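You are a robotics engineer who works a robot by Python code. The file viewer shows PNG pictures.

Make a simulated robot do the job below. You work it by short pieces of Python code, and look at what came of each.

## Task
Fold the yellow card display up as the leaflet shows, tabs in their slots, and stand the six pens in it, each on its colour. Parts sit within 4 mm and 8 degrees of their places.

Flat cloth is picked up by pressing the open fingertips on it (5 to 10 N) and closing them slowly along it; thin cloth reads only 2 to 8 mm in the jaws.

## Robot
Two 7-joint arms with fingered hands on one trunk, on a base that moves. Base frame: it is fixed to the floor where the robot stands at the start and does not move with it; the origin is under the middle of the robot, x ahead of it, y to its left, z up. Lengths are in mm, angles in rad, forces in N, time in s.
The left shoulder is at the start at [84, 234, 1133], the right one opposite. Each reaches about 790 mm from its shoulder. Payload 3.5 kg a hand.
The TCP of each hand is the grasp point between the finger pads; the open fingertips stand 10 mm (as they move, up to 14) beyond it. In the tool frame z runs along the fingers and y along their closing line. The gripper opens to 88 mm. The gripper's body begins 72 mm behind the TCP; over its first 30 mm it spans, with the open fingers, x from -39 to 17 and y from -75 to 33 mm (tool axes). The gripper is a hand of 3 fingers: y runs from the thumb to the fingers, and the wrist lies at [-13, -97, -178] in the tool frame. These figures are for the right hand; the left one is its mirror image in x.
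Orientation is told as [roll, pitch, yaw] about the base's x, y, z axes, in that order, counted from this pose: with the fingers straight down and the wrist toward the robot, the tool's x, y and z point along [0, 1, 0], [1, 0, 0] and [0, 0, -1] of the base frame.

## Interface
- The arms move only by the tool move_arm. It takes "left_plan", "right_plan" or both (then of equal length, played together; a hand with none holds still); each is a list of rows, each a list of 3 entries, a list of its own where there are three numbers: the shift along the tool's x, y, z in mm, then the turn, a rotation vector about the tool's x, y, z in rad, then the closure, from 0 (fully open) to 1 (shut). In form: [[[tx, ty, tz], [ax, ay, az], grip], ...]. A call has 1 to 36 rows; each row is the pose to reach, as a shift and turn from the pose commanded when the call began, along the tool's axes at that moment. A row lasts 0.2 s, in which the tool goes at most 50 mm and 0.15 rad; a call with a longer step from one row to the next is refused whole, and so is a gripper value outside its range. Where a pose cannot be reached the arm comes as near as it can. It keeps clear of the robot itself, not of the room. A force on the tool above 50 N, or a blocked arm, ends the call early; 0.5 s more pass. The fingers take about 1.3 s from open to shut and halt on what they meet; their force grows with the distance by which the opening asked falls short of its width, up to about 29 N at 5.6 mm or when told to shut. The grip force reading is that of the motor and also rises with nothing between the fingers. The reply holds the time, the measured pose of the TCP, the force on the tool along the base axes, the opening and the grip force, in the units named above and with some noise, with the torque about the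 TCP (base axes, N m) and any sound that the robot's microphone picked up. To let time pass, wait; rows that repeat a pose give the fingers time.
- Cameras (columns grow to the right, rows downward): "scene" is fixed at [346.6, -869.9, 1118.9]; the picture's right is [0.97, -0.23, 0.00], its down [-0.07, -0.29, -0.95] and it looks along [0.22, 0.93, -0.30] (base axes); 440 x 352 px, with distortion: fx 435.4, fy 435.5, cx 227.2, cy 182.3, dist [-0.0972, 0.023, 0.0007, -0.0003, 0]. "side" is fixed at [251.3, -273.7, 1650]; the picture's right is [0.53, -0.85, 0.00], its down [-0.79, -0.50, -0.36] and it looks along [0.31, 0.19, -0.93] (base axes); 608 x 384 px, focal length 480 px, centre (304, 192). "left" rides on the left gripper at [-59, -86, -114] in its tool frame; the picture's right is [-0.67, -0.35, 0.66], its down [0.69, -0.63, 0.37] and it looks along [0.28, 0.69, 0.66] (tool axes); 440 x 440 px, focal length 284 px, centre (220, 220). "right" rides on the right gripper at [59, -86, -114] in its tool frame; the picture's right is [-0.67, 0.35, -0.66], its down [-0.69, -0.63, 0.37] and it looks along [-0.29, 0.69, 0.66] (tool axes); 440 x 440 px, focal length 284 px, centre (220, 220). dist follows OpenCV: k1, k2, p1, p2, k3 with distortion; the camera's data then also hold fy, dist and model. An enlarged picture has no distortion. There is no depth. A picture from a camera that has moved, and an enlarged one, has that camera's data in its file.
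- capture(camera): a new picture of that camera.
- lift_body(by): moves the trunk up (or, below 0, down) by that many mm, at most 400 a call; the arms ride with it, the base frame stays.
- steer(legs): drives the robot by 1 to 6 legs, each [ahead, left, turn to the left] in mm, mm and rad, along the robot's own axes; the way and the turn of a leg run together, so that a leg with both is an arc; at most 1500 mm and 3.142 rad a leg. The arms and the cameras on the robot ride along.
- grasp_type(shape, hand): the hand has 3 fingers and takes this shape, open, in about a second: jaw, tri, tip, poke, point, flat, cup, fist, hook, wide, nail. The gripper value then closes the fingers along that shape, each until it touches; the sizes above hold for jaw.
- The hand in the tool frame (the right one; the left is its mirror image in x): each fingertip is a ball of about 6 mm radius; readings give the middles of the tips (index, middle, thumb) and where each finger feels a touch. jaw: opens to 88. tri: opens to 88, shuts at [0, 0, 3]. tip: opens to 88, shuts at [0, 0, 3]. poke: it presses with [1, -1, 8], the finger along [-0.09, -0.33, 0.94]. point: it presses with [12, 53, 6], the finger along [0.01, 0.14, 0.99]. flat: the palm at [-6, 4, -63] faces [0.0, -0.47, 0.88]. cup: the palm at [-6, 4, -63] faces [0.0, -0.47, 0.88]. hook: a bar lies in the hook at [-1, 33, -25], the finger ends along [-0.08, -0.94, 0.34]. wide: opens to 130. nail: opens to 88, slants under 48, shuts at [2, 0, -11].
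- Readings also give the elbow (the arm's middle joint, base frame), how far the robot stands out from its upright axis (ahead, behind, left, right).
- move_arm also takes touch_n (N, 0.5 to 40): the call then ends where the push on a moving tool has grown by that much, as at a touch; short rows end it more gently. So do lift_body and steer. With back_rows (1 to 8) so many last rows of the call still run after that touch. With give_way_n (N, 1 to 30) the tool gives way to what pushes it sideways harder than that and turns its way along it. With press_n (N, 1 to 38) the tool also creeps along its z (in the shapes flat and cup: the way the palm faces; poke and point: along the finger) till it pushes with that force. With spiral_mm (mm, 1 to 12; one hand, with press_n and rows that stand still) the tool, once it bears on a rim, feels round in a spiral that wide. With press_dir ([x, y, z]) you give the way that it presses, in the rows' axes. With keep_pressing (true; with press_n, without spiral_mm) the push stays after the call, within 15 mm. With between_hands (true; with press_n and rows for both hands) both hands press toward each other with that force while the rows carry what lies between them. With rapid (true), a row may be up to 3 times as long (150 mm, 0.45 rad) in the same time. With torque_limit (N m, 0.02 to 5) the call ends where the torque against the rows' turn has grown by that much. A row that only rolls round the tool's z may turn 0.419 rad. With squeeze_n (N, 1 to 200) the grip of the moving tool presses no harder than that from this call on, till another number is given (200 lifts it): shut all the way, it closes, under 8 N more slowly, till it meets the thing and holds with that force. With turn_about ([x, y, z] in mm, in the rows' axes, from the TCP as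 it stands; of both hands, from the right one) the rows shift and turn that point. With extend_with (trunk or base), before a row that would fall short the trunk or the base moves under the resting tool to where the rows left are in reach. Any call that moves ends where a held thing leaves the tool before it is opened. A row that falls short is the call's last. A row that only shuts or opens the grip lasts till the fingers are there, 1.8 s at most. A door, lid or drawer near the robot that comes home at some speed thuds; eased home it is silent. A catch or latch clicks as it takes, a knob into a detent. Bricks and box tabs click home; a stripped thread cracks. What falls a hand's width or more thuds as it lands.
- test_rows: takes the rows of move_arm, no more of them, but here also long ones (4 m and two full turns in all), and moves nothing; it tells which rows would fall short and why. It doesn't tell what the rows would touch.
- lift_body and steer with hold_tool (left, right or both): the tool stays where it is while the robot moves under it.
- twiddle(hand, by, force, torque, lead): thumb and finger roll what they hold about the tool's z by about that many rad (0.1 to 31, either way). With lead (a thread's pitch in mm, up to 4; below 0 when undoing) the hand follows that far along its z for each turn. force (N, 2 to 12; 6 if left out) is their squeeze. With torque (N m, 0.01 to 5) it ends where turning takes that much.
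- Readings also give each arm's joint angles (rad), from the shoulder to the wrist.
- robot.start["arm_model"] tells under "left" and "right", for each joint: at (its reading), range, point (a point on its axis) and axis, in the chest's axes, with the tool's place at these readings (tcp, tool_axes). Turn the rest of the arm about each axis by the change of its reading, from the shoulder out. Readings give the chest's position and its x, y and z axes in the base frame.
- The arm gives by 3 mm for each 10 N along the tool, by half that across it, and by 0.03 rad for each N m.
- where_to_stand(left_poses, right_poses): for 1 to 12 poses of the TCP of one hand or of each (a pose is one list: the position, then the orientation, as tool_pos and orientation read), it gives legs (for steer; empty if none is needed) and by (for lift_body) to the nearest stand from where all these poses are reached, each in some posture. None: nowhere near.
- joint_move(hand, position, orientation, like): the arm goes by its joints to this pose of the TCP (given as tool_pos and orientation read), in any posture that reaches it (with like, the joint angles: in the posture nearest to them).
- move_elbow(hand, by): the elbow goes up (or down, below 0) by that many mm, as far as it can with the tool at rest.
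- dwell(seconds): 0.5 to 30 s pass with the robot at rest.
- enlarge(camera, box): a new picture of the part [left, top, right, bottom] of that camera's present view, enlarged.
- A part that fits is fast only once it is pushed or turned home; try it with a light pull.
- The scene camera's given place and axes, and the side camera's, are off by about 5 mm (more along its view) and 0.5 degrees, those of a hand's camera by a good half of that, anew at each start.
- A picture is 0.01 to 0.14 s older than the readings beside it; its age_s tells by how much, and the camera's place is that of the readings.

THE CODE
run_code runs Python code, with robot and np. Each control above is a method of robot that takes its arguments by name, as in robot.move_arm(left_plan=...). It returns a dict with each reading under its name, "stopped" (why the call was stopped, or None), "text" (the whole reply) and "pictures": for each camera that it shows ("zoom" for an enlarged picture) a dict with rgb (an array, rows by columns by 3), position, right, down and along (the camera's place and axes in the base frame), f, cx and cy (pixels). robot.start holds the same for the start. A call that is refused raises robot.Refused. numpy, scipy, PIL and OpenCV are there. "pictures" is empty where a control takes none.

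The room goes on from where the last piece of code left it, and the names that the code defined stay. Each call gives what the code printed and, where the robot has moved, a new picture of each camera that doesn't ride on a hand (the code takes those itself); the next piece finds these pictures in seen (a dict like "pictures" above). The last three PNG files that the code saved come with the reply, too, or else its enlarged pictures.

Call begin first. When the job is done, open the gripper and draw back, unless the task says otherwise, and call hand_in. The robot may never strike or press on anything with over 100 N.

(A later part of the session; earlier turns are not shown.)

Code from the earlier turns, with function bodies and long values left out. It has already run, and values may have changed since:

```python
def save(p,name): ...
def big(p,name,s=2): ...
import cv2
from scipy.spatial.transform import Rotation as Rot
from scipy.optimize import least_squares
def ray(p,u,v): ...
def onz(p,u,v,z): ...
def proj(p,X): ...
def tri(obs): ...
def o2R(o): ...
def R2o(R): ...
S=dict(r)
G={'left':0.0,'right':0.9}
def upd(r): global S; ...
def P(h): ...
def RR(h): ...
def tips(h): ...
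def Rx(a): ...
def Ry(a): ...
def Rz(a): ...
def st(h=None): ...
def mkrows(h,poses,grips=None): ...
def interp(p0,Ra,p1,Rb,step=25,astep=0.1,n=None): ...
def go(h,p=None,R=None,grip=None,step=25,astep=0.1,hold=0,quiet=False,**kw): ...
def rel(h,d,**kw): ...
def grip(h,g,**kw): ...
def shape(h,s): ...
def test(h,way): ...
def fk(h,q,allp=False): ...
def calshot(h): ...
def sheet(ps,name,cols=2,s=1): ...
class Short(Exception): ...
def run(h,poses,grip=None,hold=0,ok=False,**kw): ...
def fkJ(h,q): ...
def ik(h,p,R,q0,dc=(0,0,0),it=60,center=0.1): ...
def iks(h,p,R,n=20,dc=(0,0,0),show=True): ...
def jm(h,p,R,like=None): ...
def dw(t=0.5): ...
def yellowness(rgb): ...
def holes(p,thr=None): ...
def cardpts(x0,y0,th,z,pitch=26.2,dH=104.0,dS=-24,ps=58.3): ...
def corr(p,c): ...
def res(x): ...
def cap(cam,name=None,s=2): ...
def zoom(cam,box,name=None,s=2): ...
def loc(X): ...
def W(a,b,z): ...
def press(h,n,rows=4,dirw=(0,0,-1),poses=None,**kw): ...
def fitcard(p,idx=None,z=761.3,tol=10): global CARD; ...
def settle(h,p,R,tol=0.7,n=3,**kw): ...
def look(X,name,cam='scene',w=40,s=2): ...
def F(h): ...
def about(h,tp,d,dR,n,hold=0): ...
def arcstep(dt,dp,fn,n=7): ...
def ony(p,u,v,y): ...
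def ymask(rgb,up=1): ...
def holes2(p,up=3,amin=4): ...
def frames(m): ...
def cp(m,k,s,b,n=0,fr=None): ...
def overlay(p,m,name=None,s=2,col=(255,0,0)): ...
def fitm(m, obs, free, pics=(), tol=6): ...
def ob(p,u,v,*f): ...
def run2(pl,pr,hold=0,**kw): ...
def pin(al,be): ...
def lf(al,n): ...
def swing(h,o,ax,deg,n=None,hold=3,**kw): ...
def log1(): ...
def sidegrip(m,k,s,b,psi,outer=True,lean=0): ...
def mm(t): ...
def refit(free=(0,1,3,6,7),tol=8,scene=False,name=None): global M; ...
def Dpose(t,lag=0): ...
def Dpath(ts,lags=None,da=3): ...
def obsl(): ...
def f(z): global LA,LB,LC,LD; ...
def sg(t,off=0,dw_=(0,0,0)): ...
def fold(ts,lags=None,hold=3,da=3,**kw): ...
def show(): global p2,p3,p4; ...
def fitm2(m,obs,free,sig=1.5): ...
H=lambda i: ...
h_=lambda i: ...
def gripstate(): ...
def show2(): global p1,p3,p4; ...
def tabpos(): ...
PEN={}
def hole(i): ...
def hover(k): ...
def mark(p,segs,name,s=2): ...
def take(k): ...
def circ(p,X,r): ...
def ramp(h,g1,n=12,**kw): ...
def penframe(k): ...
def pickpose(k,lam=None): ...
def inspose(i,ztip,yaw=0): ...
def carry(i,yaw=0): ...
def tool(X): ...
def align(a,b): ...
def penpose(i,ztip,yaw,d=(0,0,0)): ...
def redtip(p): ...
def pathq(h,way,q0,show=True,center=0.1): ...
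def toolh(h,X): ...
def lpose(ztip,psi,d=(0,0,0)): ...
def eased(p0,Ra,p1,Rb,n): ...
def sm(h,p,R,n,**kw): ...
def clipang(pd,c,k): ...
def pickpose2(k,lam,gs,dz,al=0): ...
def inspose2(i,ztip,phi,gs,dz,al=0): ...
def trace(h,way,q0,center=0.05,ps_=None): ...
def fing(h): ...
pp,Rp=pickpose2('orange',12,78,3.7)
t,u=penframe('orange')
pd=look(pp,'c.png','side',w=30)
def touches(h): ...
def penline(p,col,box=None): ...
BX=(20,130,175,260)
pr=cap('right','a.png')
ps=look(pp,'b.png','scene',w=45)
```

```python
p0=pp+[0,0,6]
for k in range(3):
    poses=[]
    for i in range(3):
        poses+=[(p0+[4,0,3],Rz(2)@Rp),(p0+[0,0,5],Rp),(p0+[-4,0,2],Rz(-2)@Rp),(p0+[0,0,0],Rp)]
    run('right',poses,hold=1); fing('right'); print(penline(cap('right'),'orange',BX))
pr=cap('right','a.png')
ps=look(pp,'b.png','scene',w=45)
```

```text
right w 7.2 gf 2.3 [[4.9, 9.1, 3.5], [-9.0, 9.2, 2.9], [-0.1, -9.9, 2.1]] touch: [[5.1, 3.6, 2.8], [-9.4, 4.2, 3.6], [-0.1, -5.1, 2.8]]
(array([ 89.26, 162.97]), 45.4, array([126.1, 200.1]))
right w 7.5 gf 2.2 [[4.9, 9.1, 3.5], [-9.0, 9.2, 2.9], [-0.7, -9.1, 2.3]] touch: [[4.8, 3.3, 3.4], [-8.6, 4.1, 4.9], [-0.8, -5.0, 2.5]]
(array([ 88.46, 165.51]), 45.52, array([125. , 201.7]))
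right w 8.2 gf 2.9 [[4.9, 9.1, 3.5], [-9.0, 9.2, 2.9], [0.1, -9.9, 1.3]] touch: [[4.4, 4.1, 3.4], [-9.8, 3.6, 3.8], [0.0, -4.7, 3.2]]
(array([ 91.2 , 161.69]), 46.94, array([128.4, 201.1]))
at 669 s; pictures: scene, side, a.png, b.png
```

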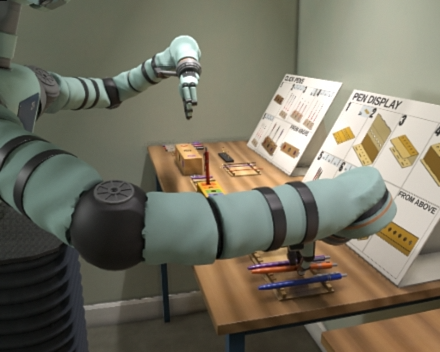

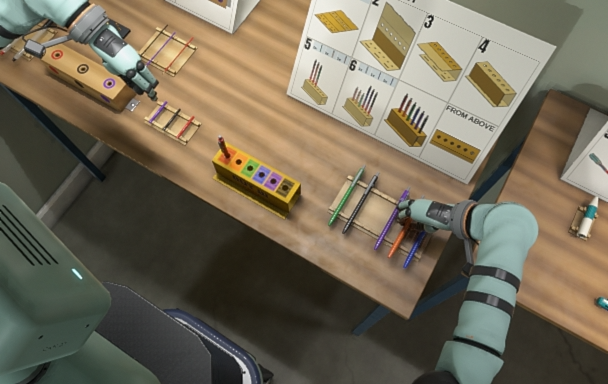

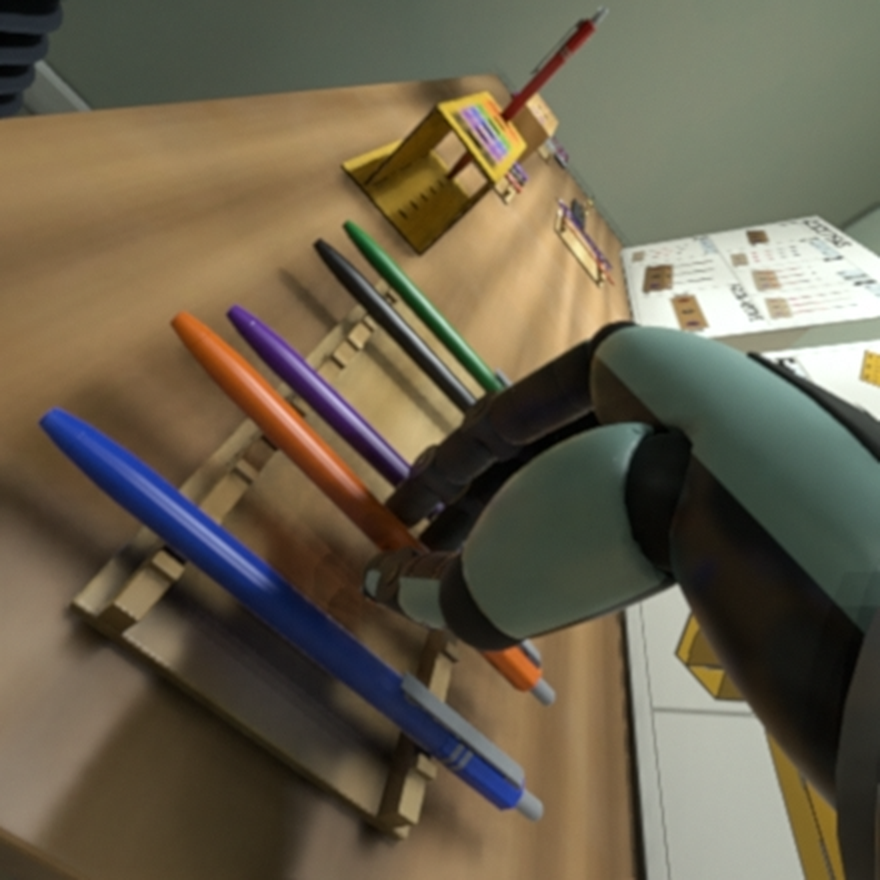

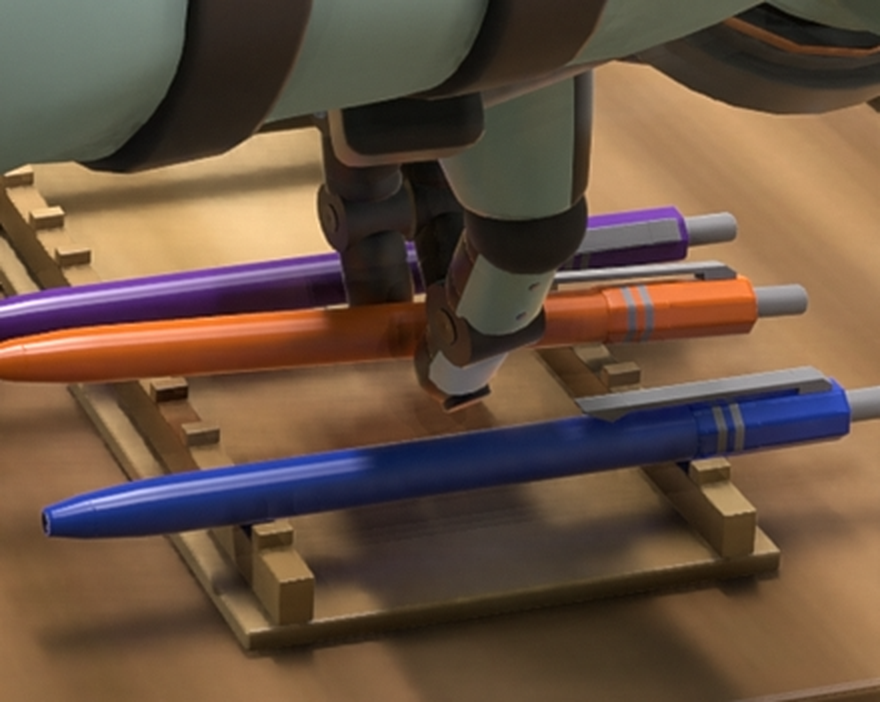

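```python
sm('right',pp+[0,0.3,1.2],Rp,4,hold=1); fing('right')
ramp('right',0.865,5); dw(0.5); fing('right')
pp,Rp=pickpose2('orange',8,84,3.1)
go('right',pp,Rp,step=2,quiet=True); settle('right',pp,Rp,step=2,tol=0.45,n=4); fing('right')
segs=[list(PEN[k]) for k in ('purple','orange','blue')]
pr=cap('right'); mark(pr,segs,'a.png')
pd=look(pp,'c.png','side',w=50); mark(pd,segs,'c.png')
ps=look(pp,'b.png','scene',w=55); mark(ps,segs,'b.png')
```

```text
right w 8.2 gf 3.1 [[4.9, 9.1, 3.5], [-9.0, 9.2, 2.9], [0.1, -9.9, 1.3]] touch: [[5.0, 3.1, 2.7], [-9.0, 4.4, 3.4], [0.6, -4.6, 3.8]]
right [ 593.7 -292.5  781.2] rpy [  0.1 -11.9  91.7] F [0.06, -0.4, 0.29] w 11.6 gf 0.0
right w 12.6 gf 0.1 [[4.7, 12.0, 3.0], [-8.9, 12.0, 3.0], [-0.6, -12.8, 2.6]] no touch
right [ 599.2 -292.4  779.7] rpy [ 0.4 -8.  91.7] F [0.05, -0.31, -0.23] w 12.7 gf 0.0
right w 12.7 gf 0.0 [[4.7, 12.0, 3.0], [-8.6, 11.5, 2.7], [-0.6, -12.8, 2.6]] no touch
at 679 s; pictures: scene, side, a.png, c.png, b.png
```

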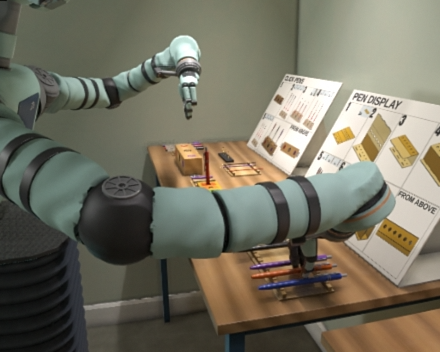

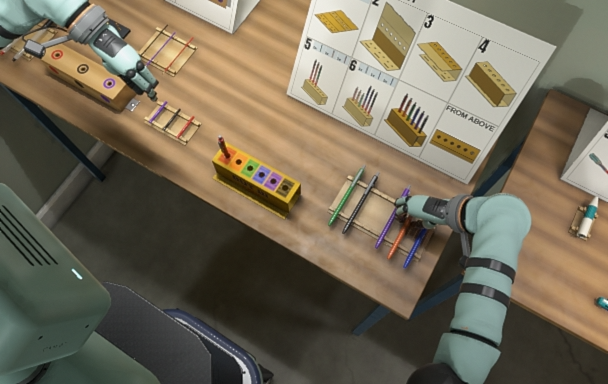

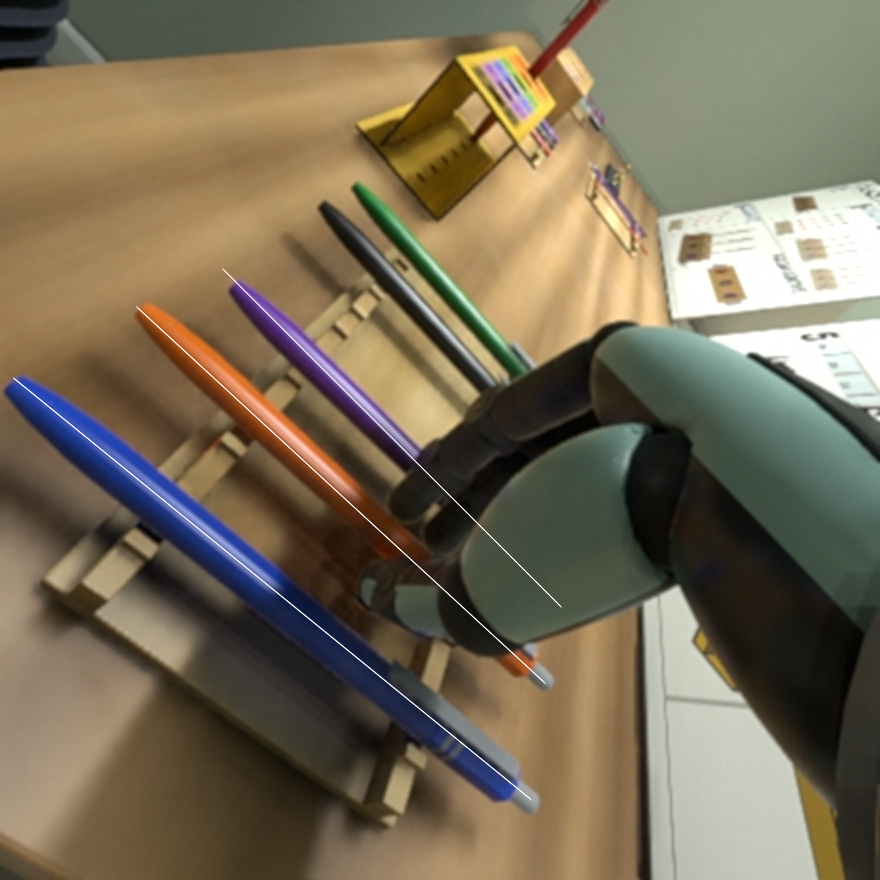

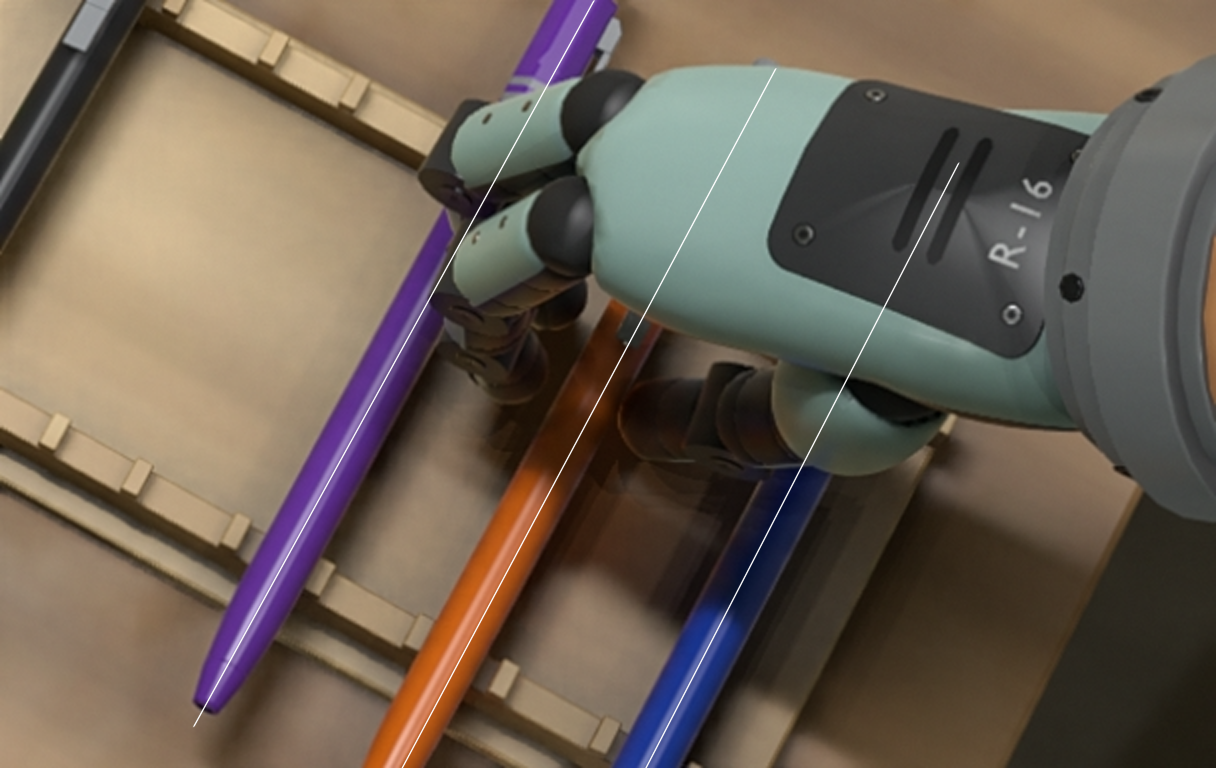

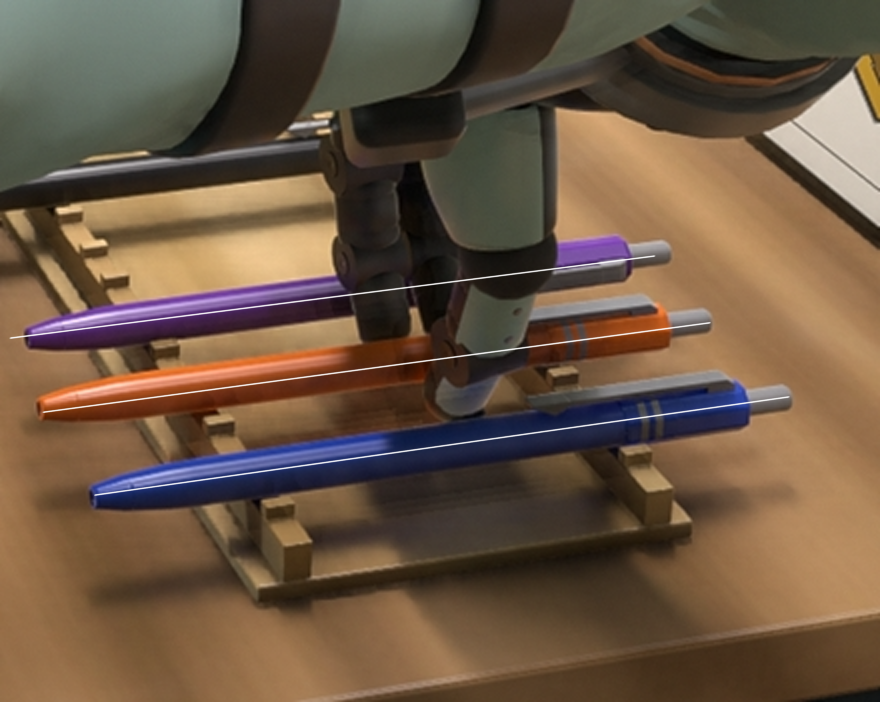

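```python
print(pp,P('right'))
T,e=tri([(pr,141/2,310/2),(ps,40/2,408/2)]); E,e2=tri([(pr,547/2,683/2),(ps,709/2,321/2)]); print(T,E,e,e2,np.linalg.norm(E-T))
PEN['orange']=(T,E); t,u=penframe('orange'); print('pen in tool',toolh('right',t+u*85.5),RR('right').T@u)
T2,e=tri([(pr,233/2,284/2),(ps,27/2,338/2),(pd,205/2,704/2)]); print(T2,e,PEN['purple'])
```

```text
[ 597.67 -294.29  779.59] [ 599.2 -292.4  779.7]
[ 513.99 -295.29  776.28] [ 659.62 -292.86  776.96] [0.7, 0.7] [0.2, 0.2] 145.65632075488847
pen in tool [-0.25 -1.87  2.78] [-1.   -0.01 -0.01]
[ 519.49 -266.13  776.07] [0.4, 0.4, 0.2] (array([ 515.42, -266.4 ,  776.99]), array([ 662.16, -262.13,  776.16]))
at 679 s; pictures: none, as the robot has not moved
```

```python
def place(h,p,R,tol=0.6,n=3,off=(0,0,2.5)):
    for i in range(n):
        err=np.linalg.norm(P(h)-p); ae=Rot.from_matrix(R@RR(h).T).magnitude()
        if err<tol and ae<0.012: break
        run(h,[(p+np.array(off),R),(p+np.array(off)*0.4,R),(p,R)],hold=1); dw(0.5)
    print('placed err',(P(h)-p).round(1),round(np.degrees(Rot.from_matrix(R@RR(h).T).magnitude()),1))
t,u=penframe('orange'); c=np.array([599.0,-293.0,776.5])
pp=c-Rp@np.array([0,-0.1,3.0]); print(pp)
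place('right',pp,Rp,tol=0.5); print(toolh('right',c))
ramp('right',0.905,4,squeeze_n=2.5); fing('right')
ramp('right',0.93,4); fing('right')
ramp('right',0.955,4); fing('right')
pr=cap('right','a.png'); print(penline(pr,'orange',BX))
ps=look(pp,'b.png','scene',w=55); mark(ps,segs,'b.png')
```

```text
[ 599.03 -293.32  779.48]
placed err [-0.5 -0.5 -0.4] 0.3
[-0.53  0.41  2.68]
right [ 598.5 -293.8  779.1] rpy [ 0.1 -8.1 91.7] F [-0.23, -0.06, -0.37] w 11.2 gf 2.7
   ! ['right_touch: [[5.0, 6.4, 1.6], -, [-0.2, -4.1, 1.8]]']
right w 11.2 gf 2.7 [[4.9, 11.5, 2.7], [-8.9, 10.9, 3.4], [0.0, -10.0, 1.3]] touch: [[5.0, 6.4, 1.6], -, [-0.2, -4.1, 1.8]]
right [ 598.5 -293.8  779.1] rpy [ 0.1 -8.1 91.7] F [-0.04, 0.02, 0.0] w 11.1 gf 2.9
   ! ['right_touch: [[4.6, 6.3, 2.3], -, [0.8, -4.0, 2.5]]']
right w 11.1 gf 2.9 [[4.9, 11.5, 2.7], [-8.9, 10.9, 3.4], [0.0, -10.0, 1.3]] touch: [[4.6, 6.3, 2.3], -, [0.8, -4.0, 2.5]]
right [ 598.5 -293.8  779.1] rpy [ 0.1 -8.1 91.7] F [0.23, -0.37, -0.17] w 11.1 gf 2.5
   ! ['right_touch: [[5.3, 6.0, 2.1], -, [0.2, -4.1, 1.9]]']
right w 11.1 gf 2.5 [[4.9, 11.5, 2.7], [-8.9, 10.9, 3.4], [0.0, -10.0, 1.3]] touch: [[5.3, 6.0, 2.1], -, [0.2, -4.1, 1.9]]
(array([ 83.64, 145.42]), 47.38, array([123.8, 188.3]))
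at 686 s; pictures: scene, side, a.png, b.png
```

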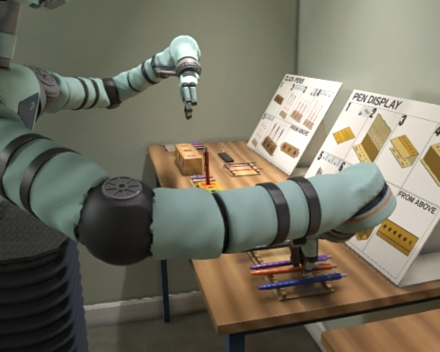

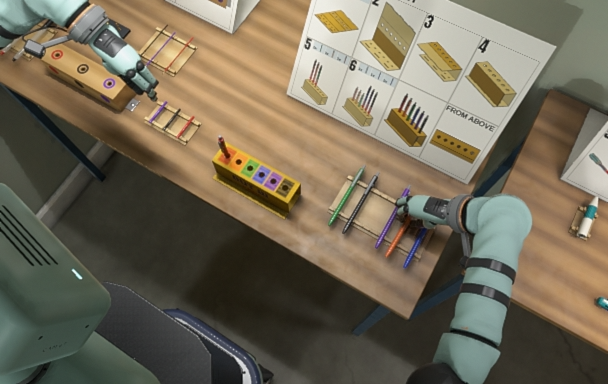

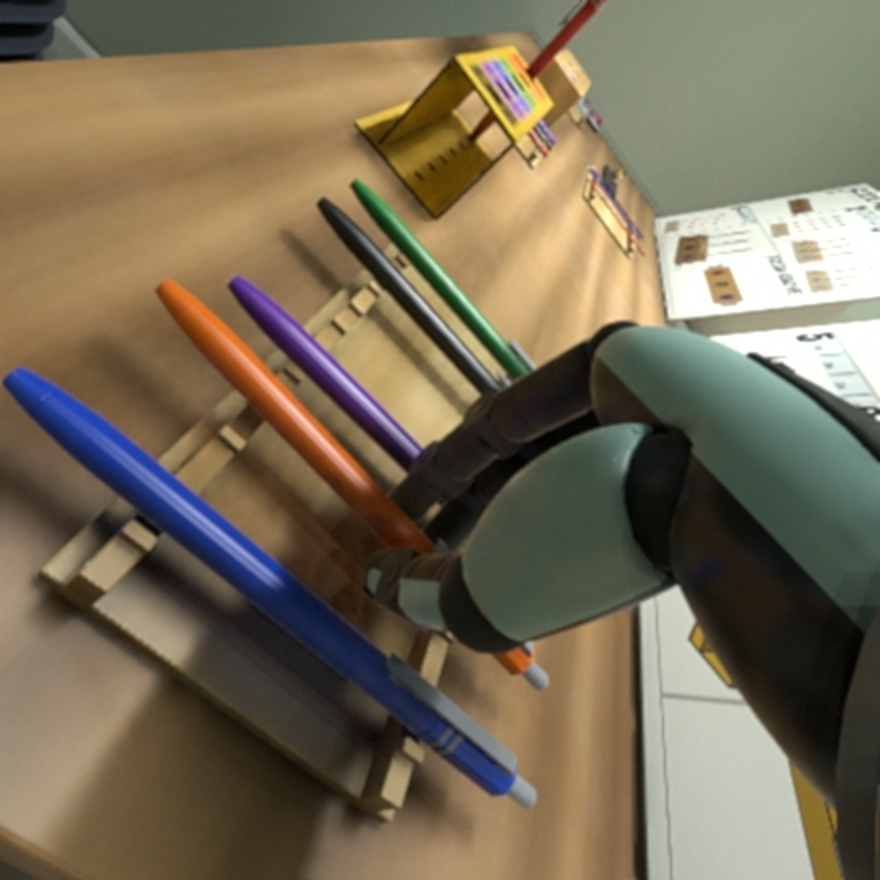

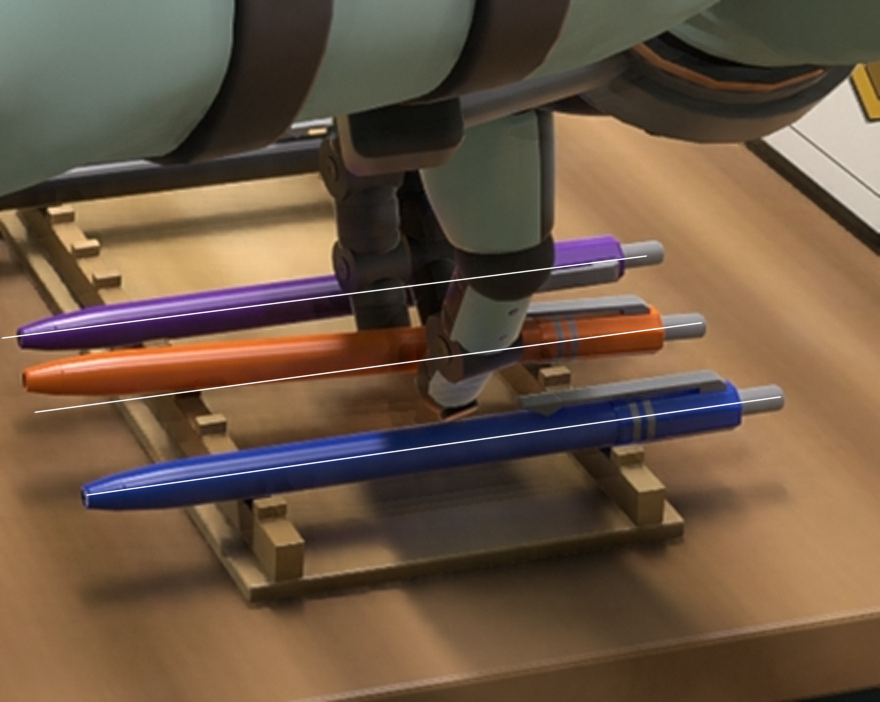

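```python
G['right']=0.88
ramp('right',0.85,4); dw(0.7); fing('right')
pr=cap('right','a.png'); print(penline(pr,'orange',BX))
segs=[list(PEN[k]) for k in ('purple','orange','blue')]
ps=look(pp,'b.png','scene',w=55); mark(ps,segs,'b.png')
pd=look(pp-[25,0,0],'c.png','side',w=60); mark(pd,segs,'c.png')
```

```text
right [ 598.5 -293.8  779.1] rpy [ 0.1 -8.1 91.7] F [-0.16, 0.09, -0.11] w 15.1 gf 0.1
right w 13.3 gf 0.1 [[5.0, 13.4, 3.2], [-9.4, 12.7, 2.3], [-0.3, -13.6, 3.1]] no touch
(array([ 86.11, 144.21]), 48.49, array([125. , 187.3]))
at 688 s; pictures: scene, side, a.png, b.png, c.png
```

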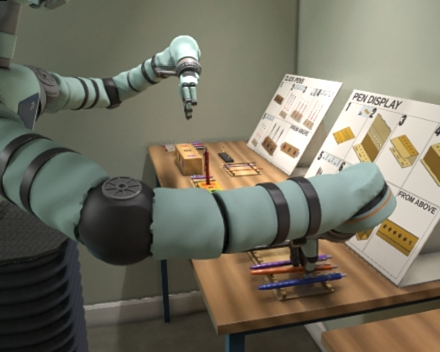

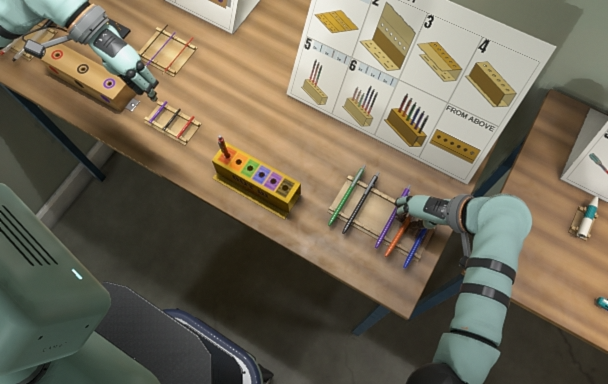

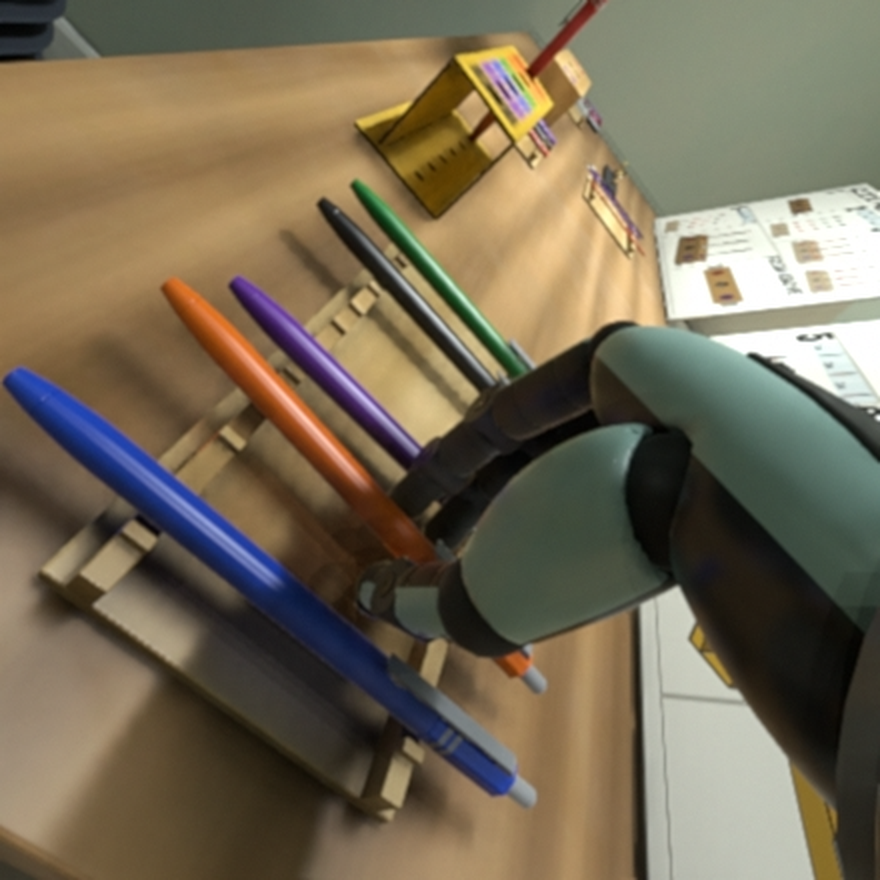

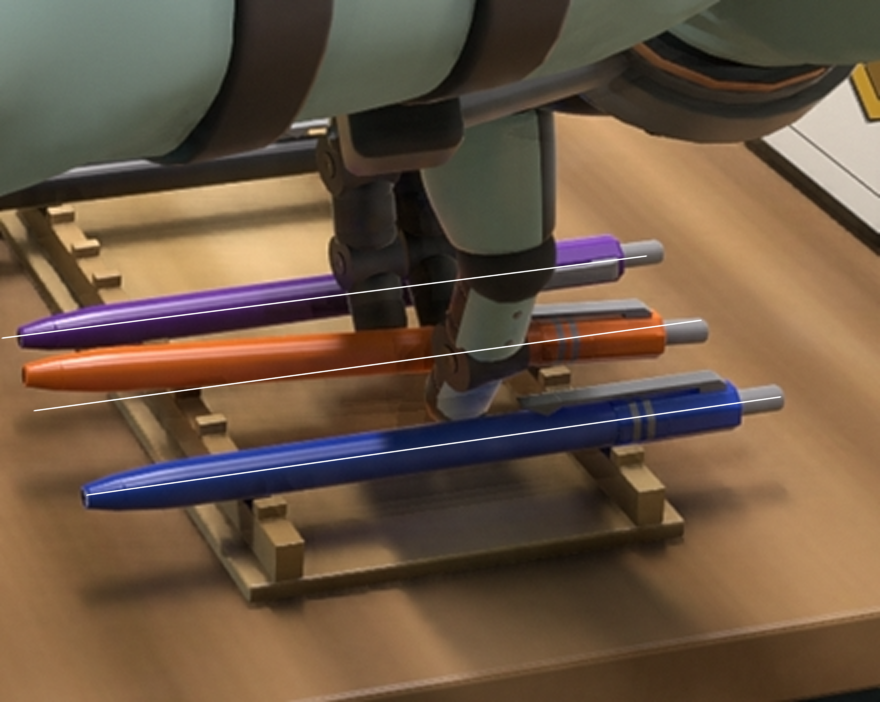

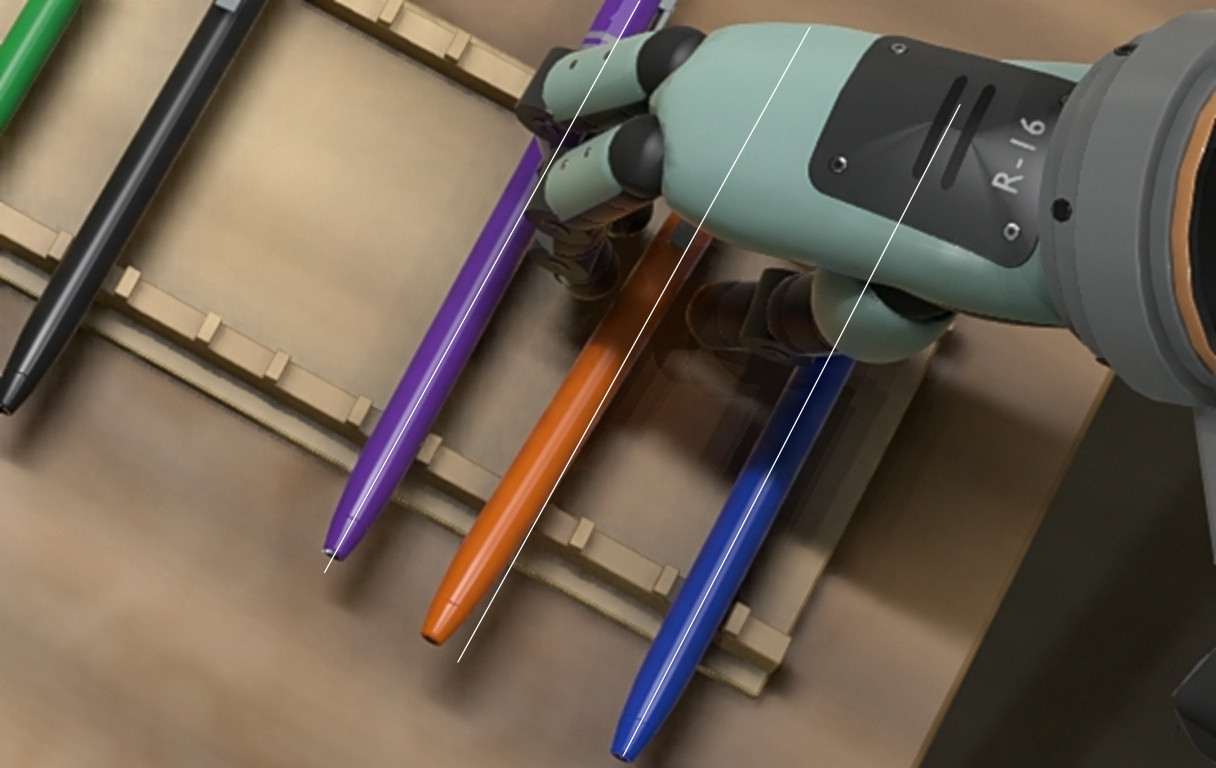

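```python
T,e=tri([(pr,168/2,284/2),(ps,26/2,376/2),(pd,433/2,638/2)]); E,e2=tri([(pr,539/2,686/2),(ps,706/2,331/2)]); print(T,E,e,e2,np.linalg.norm(E-T))
def fitpen(obs_tip,obs_end,obs_line,x0):
    # obs_line: list of (pic,u,v) points on the centre line
    def res_(x):
        T=x[:3]; u=np.array([np.cos(x[3])*np.cos(x[4]),np.sin(x[3])*np.cos(x[4]),np.sin(x[4])]); r=[]
        for X,ob_ in ((T,obs_tip),(T+146.4*u,obs_end)):
            for p,a,b in ob_:
                o,d=ray(p,a/2,b/2); r+=list(np.cross(d,X-o))
        for p,a,b in obs_line:
            o,d=ray(p,a/2,b/2); n=np.cross(d,u); r.append((T-o)@n/np.linalg.norm(n))
        return r
    s=least_squares(res_,x0); x=s.x; u=np.array([np.cos(x[3])*np.cos(x[4]),np.sin(x[3])*np.cos(x[4]),np.sin(x[4])])
    print('T',x[:3].round(1),'yaw %.1f pitch %.1f'%tuple(np.degrees(x[3:])),'maxres %.2f'%np.abs(s.fun).max()); return x[:3],x[:3]+146.4*u
PEN['orange']=fitpen([(pr,168,284),(ps,26,376),(pd,433,638)],[(pr,539,686),(ps,706,331)],[(pd,668,258),(pd,590,385),(pr,400,535),(ps,400,347)],np.r_[T,0,0])
t,u=penframe('orange'); print('pen in tool',toolh('right',t+u*84),RR('right').T@u)
```

```text
[ 514.02 -289.09  781.12] [ 661.08 -293.09  774.92] [0.4, 0.4, 0.1] [0.5, 0.5] 147.24523870042518
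T [ 514.1 -289.   781.2] yaw -1.8 pitch -2.2 maxres 0.66
pen in tool [0.4  2.   1.42] [-1.   -0.07  0.03]
at 688 s; pictures: none, as the robot has not moved
```

```python
pp,Rp=pickpose2('orange',12,79,3.3)
go('right',P('right')+[-5,0.8,1.5],step=2,quiet=True)
go('right',pp+[0,0,1],Rp,step=1.5,astep=0.03,quiet=True); dw(0.5)
place('right',pp,Rp,tol=0.6,off=(0,0,2)); fing('right')
print('pen in tool',toolh('right',t+u*79),RR('right').T@u)
pr=cap('right','a.png'); print(penline(pr,'orange',BX))
segs=[list(PEN[k]) for k in ('purple','orange','blue')]
ps=look(pp,'b.png','scene',w=55); mark(ps,segs,'b.png')
pd=look(pp-[25,0,0],'c.png','side',w=60); mark(pd,segs,'c.png')
```

```text
placed err [ 0.9 -1.   0.3] 0.1
right w 13.3 gf 0.0 [[5.0, 13.4, 3.2], [-9.4, 12.7, 2.3], [-0.3, -13.6, 3.1]] no touch
pen in tool [0.96 0.41 3.84] [-1.  0. -0.]
(array([ 83.62, 166.47]), 43.81, array([124.8, 205.7]))
at 695 s; pictures: scene, side, a.png, b.png, c.png
```

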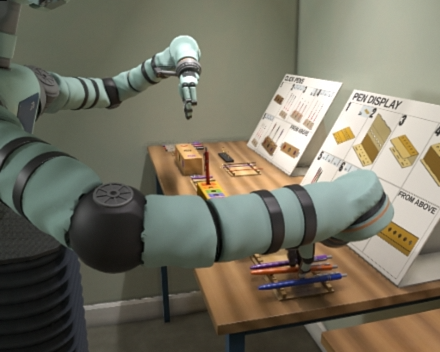

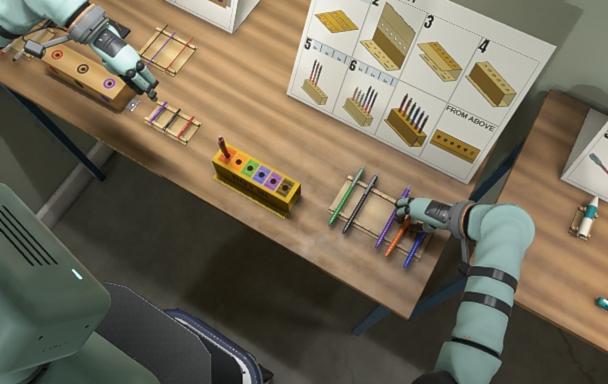

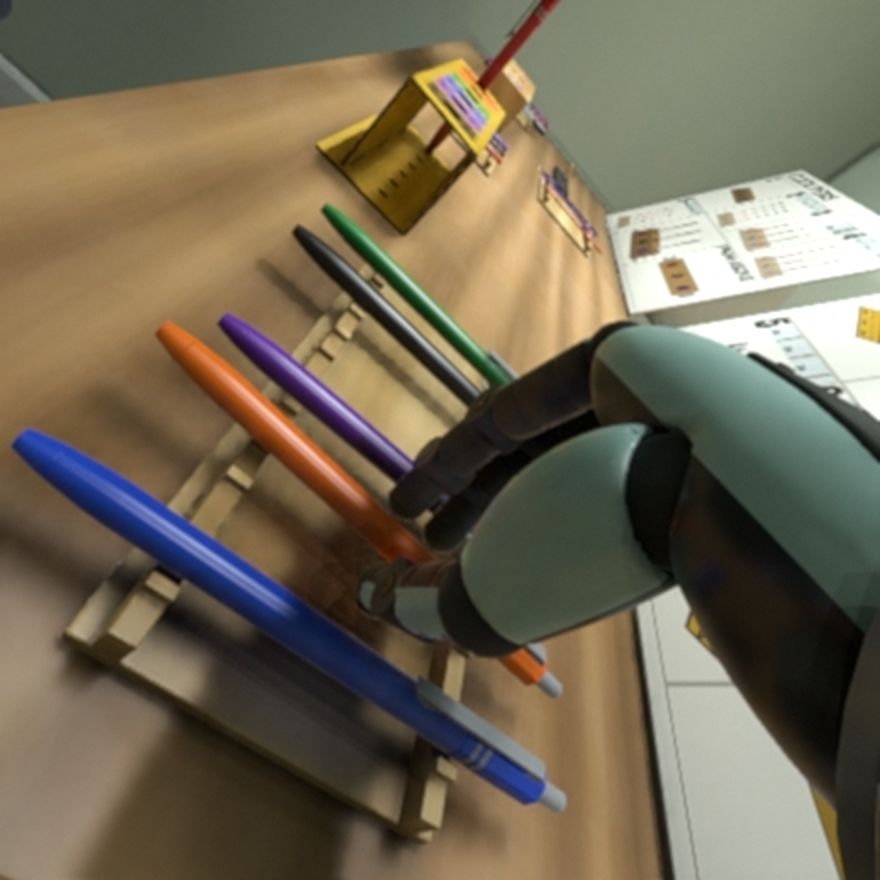

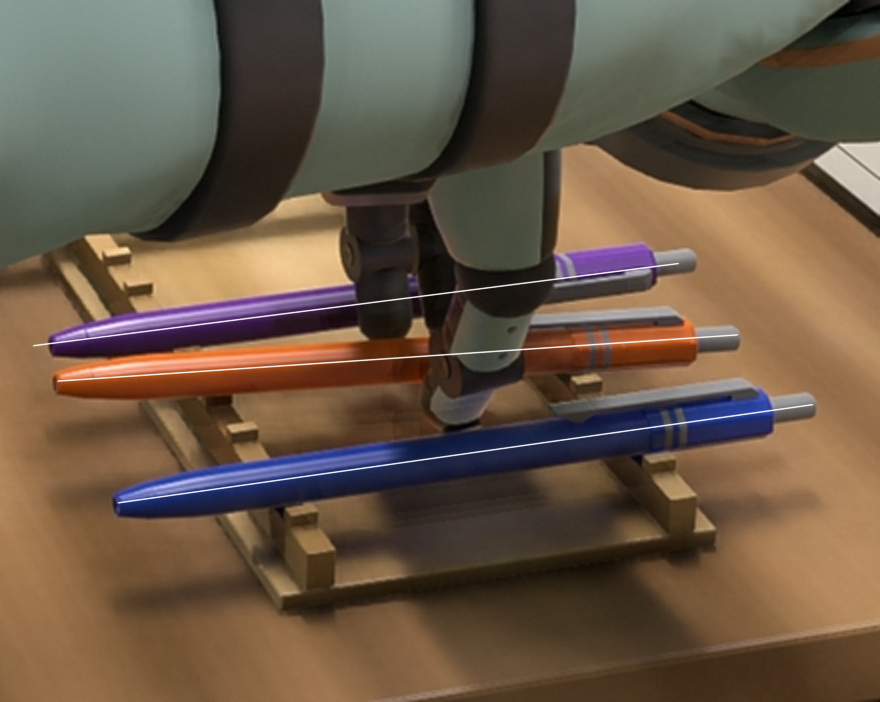

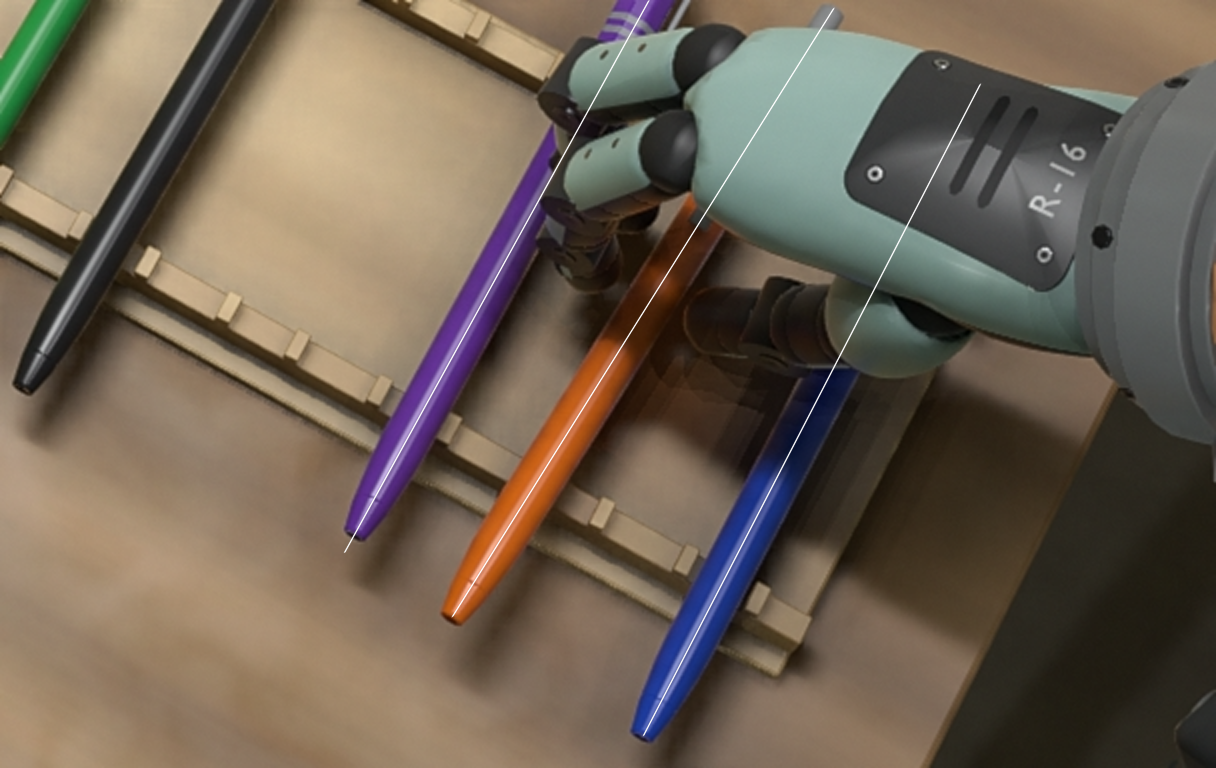

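```python
ramp('right',0.885,4,squeeze_n=2.5); dw(0.5); fing('right')
ramp('right',0.925,4); fing('right'); print(penline(cap('right'),'orange',BX))
ramp('right',0.96,4); fing('right')
pr=cap('right','a.png'); print(penline(pr,'orange',BX))
ps=look(pp,'b.png','scene',w=55); mark(ps,segs,'b.png')
pd=look(pp-[25,0,0],'c.png','side',w=60); mark(pd,segs,'c.png')
```

```text
right [ 594.1 -292.7  781.8] rpy [  2.2 -11.9  87.7] F [-0.07, -0.27, 0.12] w 10.5 gf 0.0
right w 9.9 gf 0.0 [[5.1, 11.5, 2.7], [-8.8, 10.8, 3.3], [-0.6, -12.2, 2.8]] no touch
right [ 594.1 -292.7  781.8] rpy [  2.2 -11.9  87.7] F [0.06, 0.27, 0.27] w 9.3 gf 2.7
   ! ['right_touch: [[5.4, 5.3, 2.4], -, [0.0, -4.9, 3.2]]']
right w 9.3 gf 2.7 [[4.8, 9.7, 3.4], [-9.7, 9.7, 3.4], [-0.2, -9.9, 2.1]] touch: [[5.4, 5.3, 2.4], -, [0.0, -4.9, 3.2]]
(array([ 88.87, 163.15]), 46.04, array([126.4, 201.4]))
right [ 594.1 -292.7  781.8] rpy [  2.2 -11.9  87.7] F [-0.16, -0.22, 0.13] w 9.3 gf 2.6
   ! ['right_touch: [[4.9, 5.3, 3.5], [-9.0, 5.1, 3.6], [-0.3, -4.0, 3.1]]']
right w 9.3 gf 2.6 [[4.8, 9.7, 3.4], [-8.7, 10.5, 2.8], [-0.2, -9.9, 2.1]] touch: [[4.9, 5.3, 3.5], [-9.0, 5.1, 3.6], [-0.3, -4.0, 3.1]]
(array([ 89.15, 162.05]), 46.07, array([126.4, 199.6]))
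at 699 s; pictures: scene, side, a.png, b.png, c.png
```

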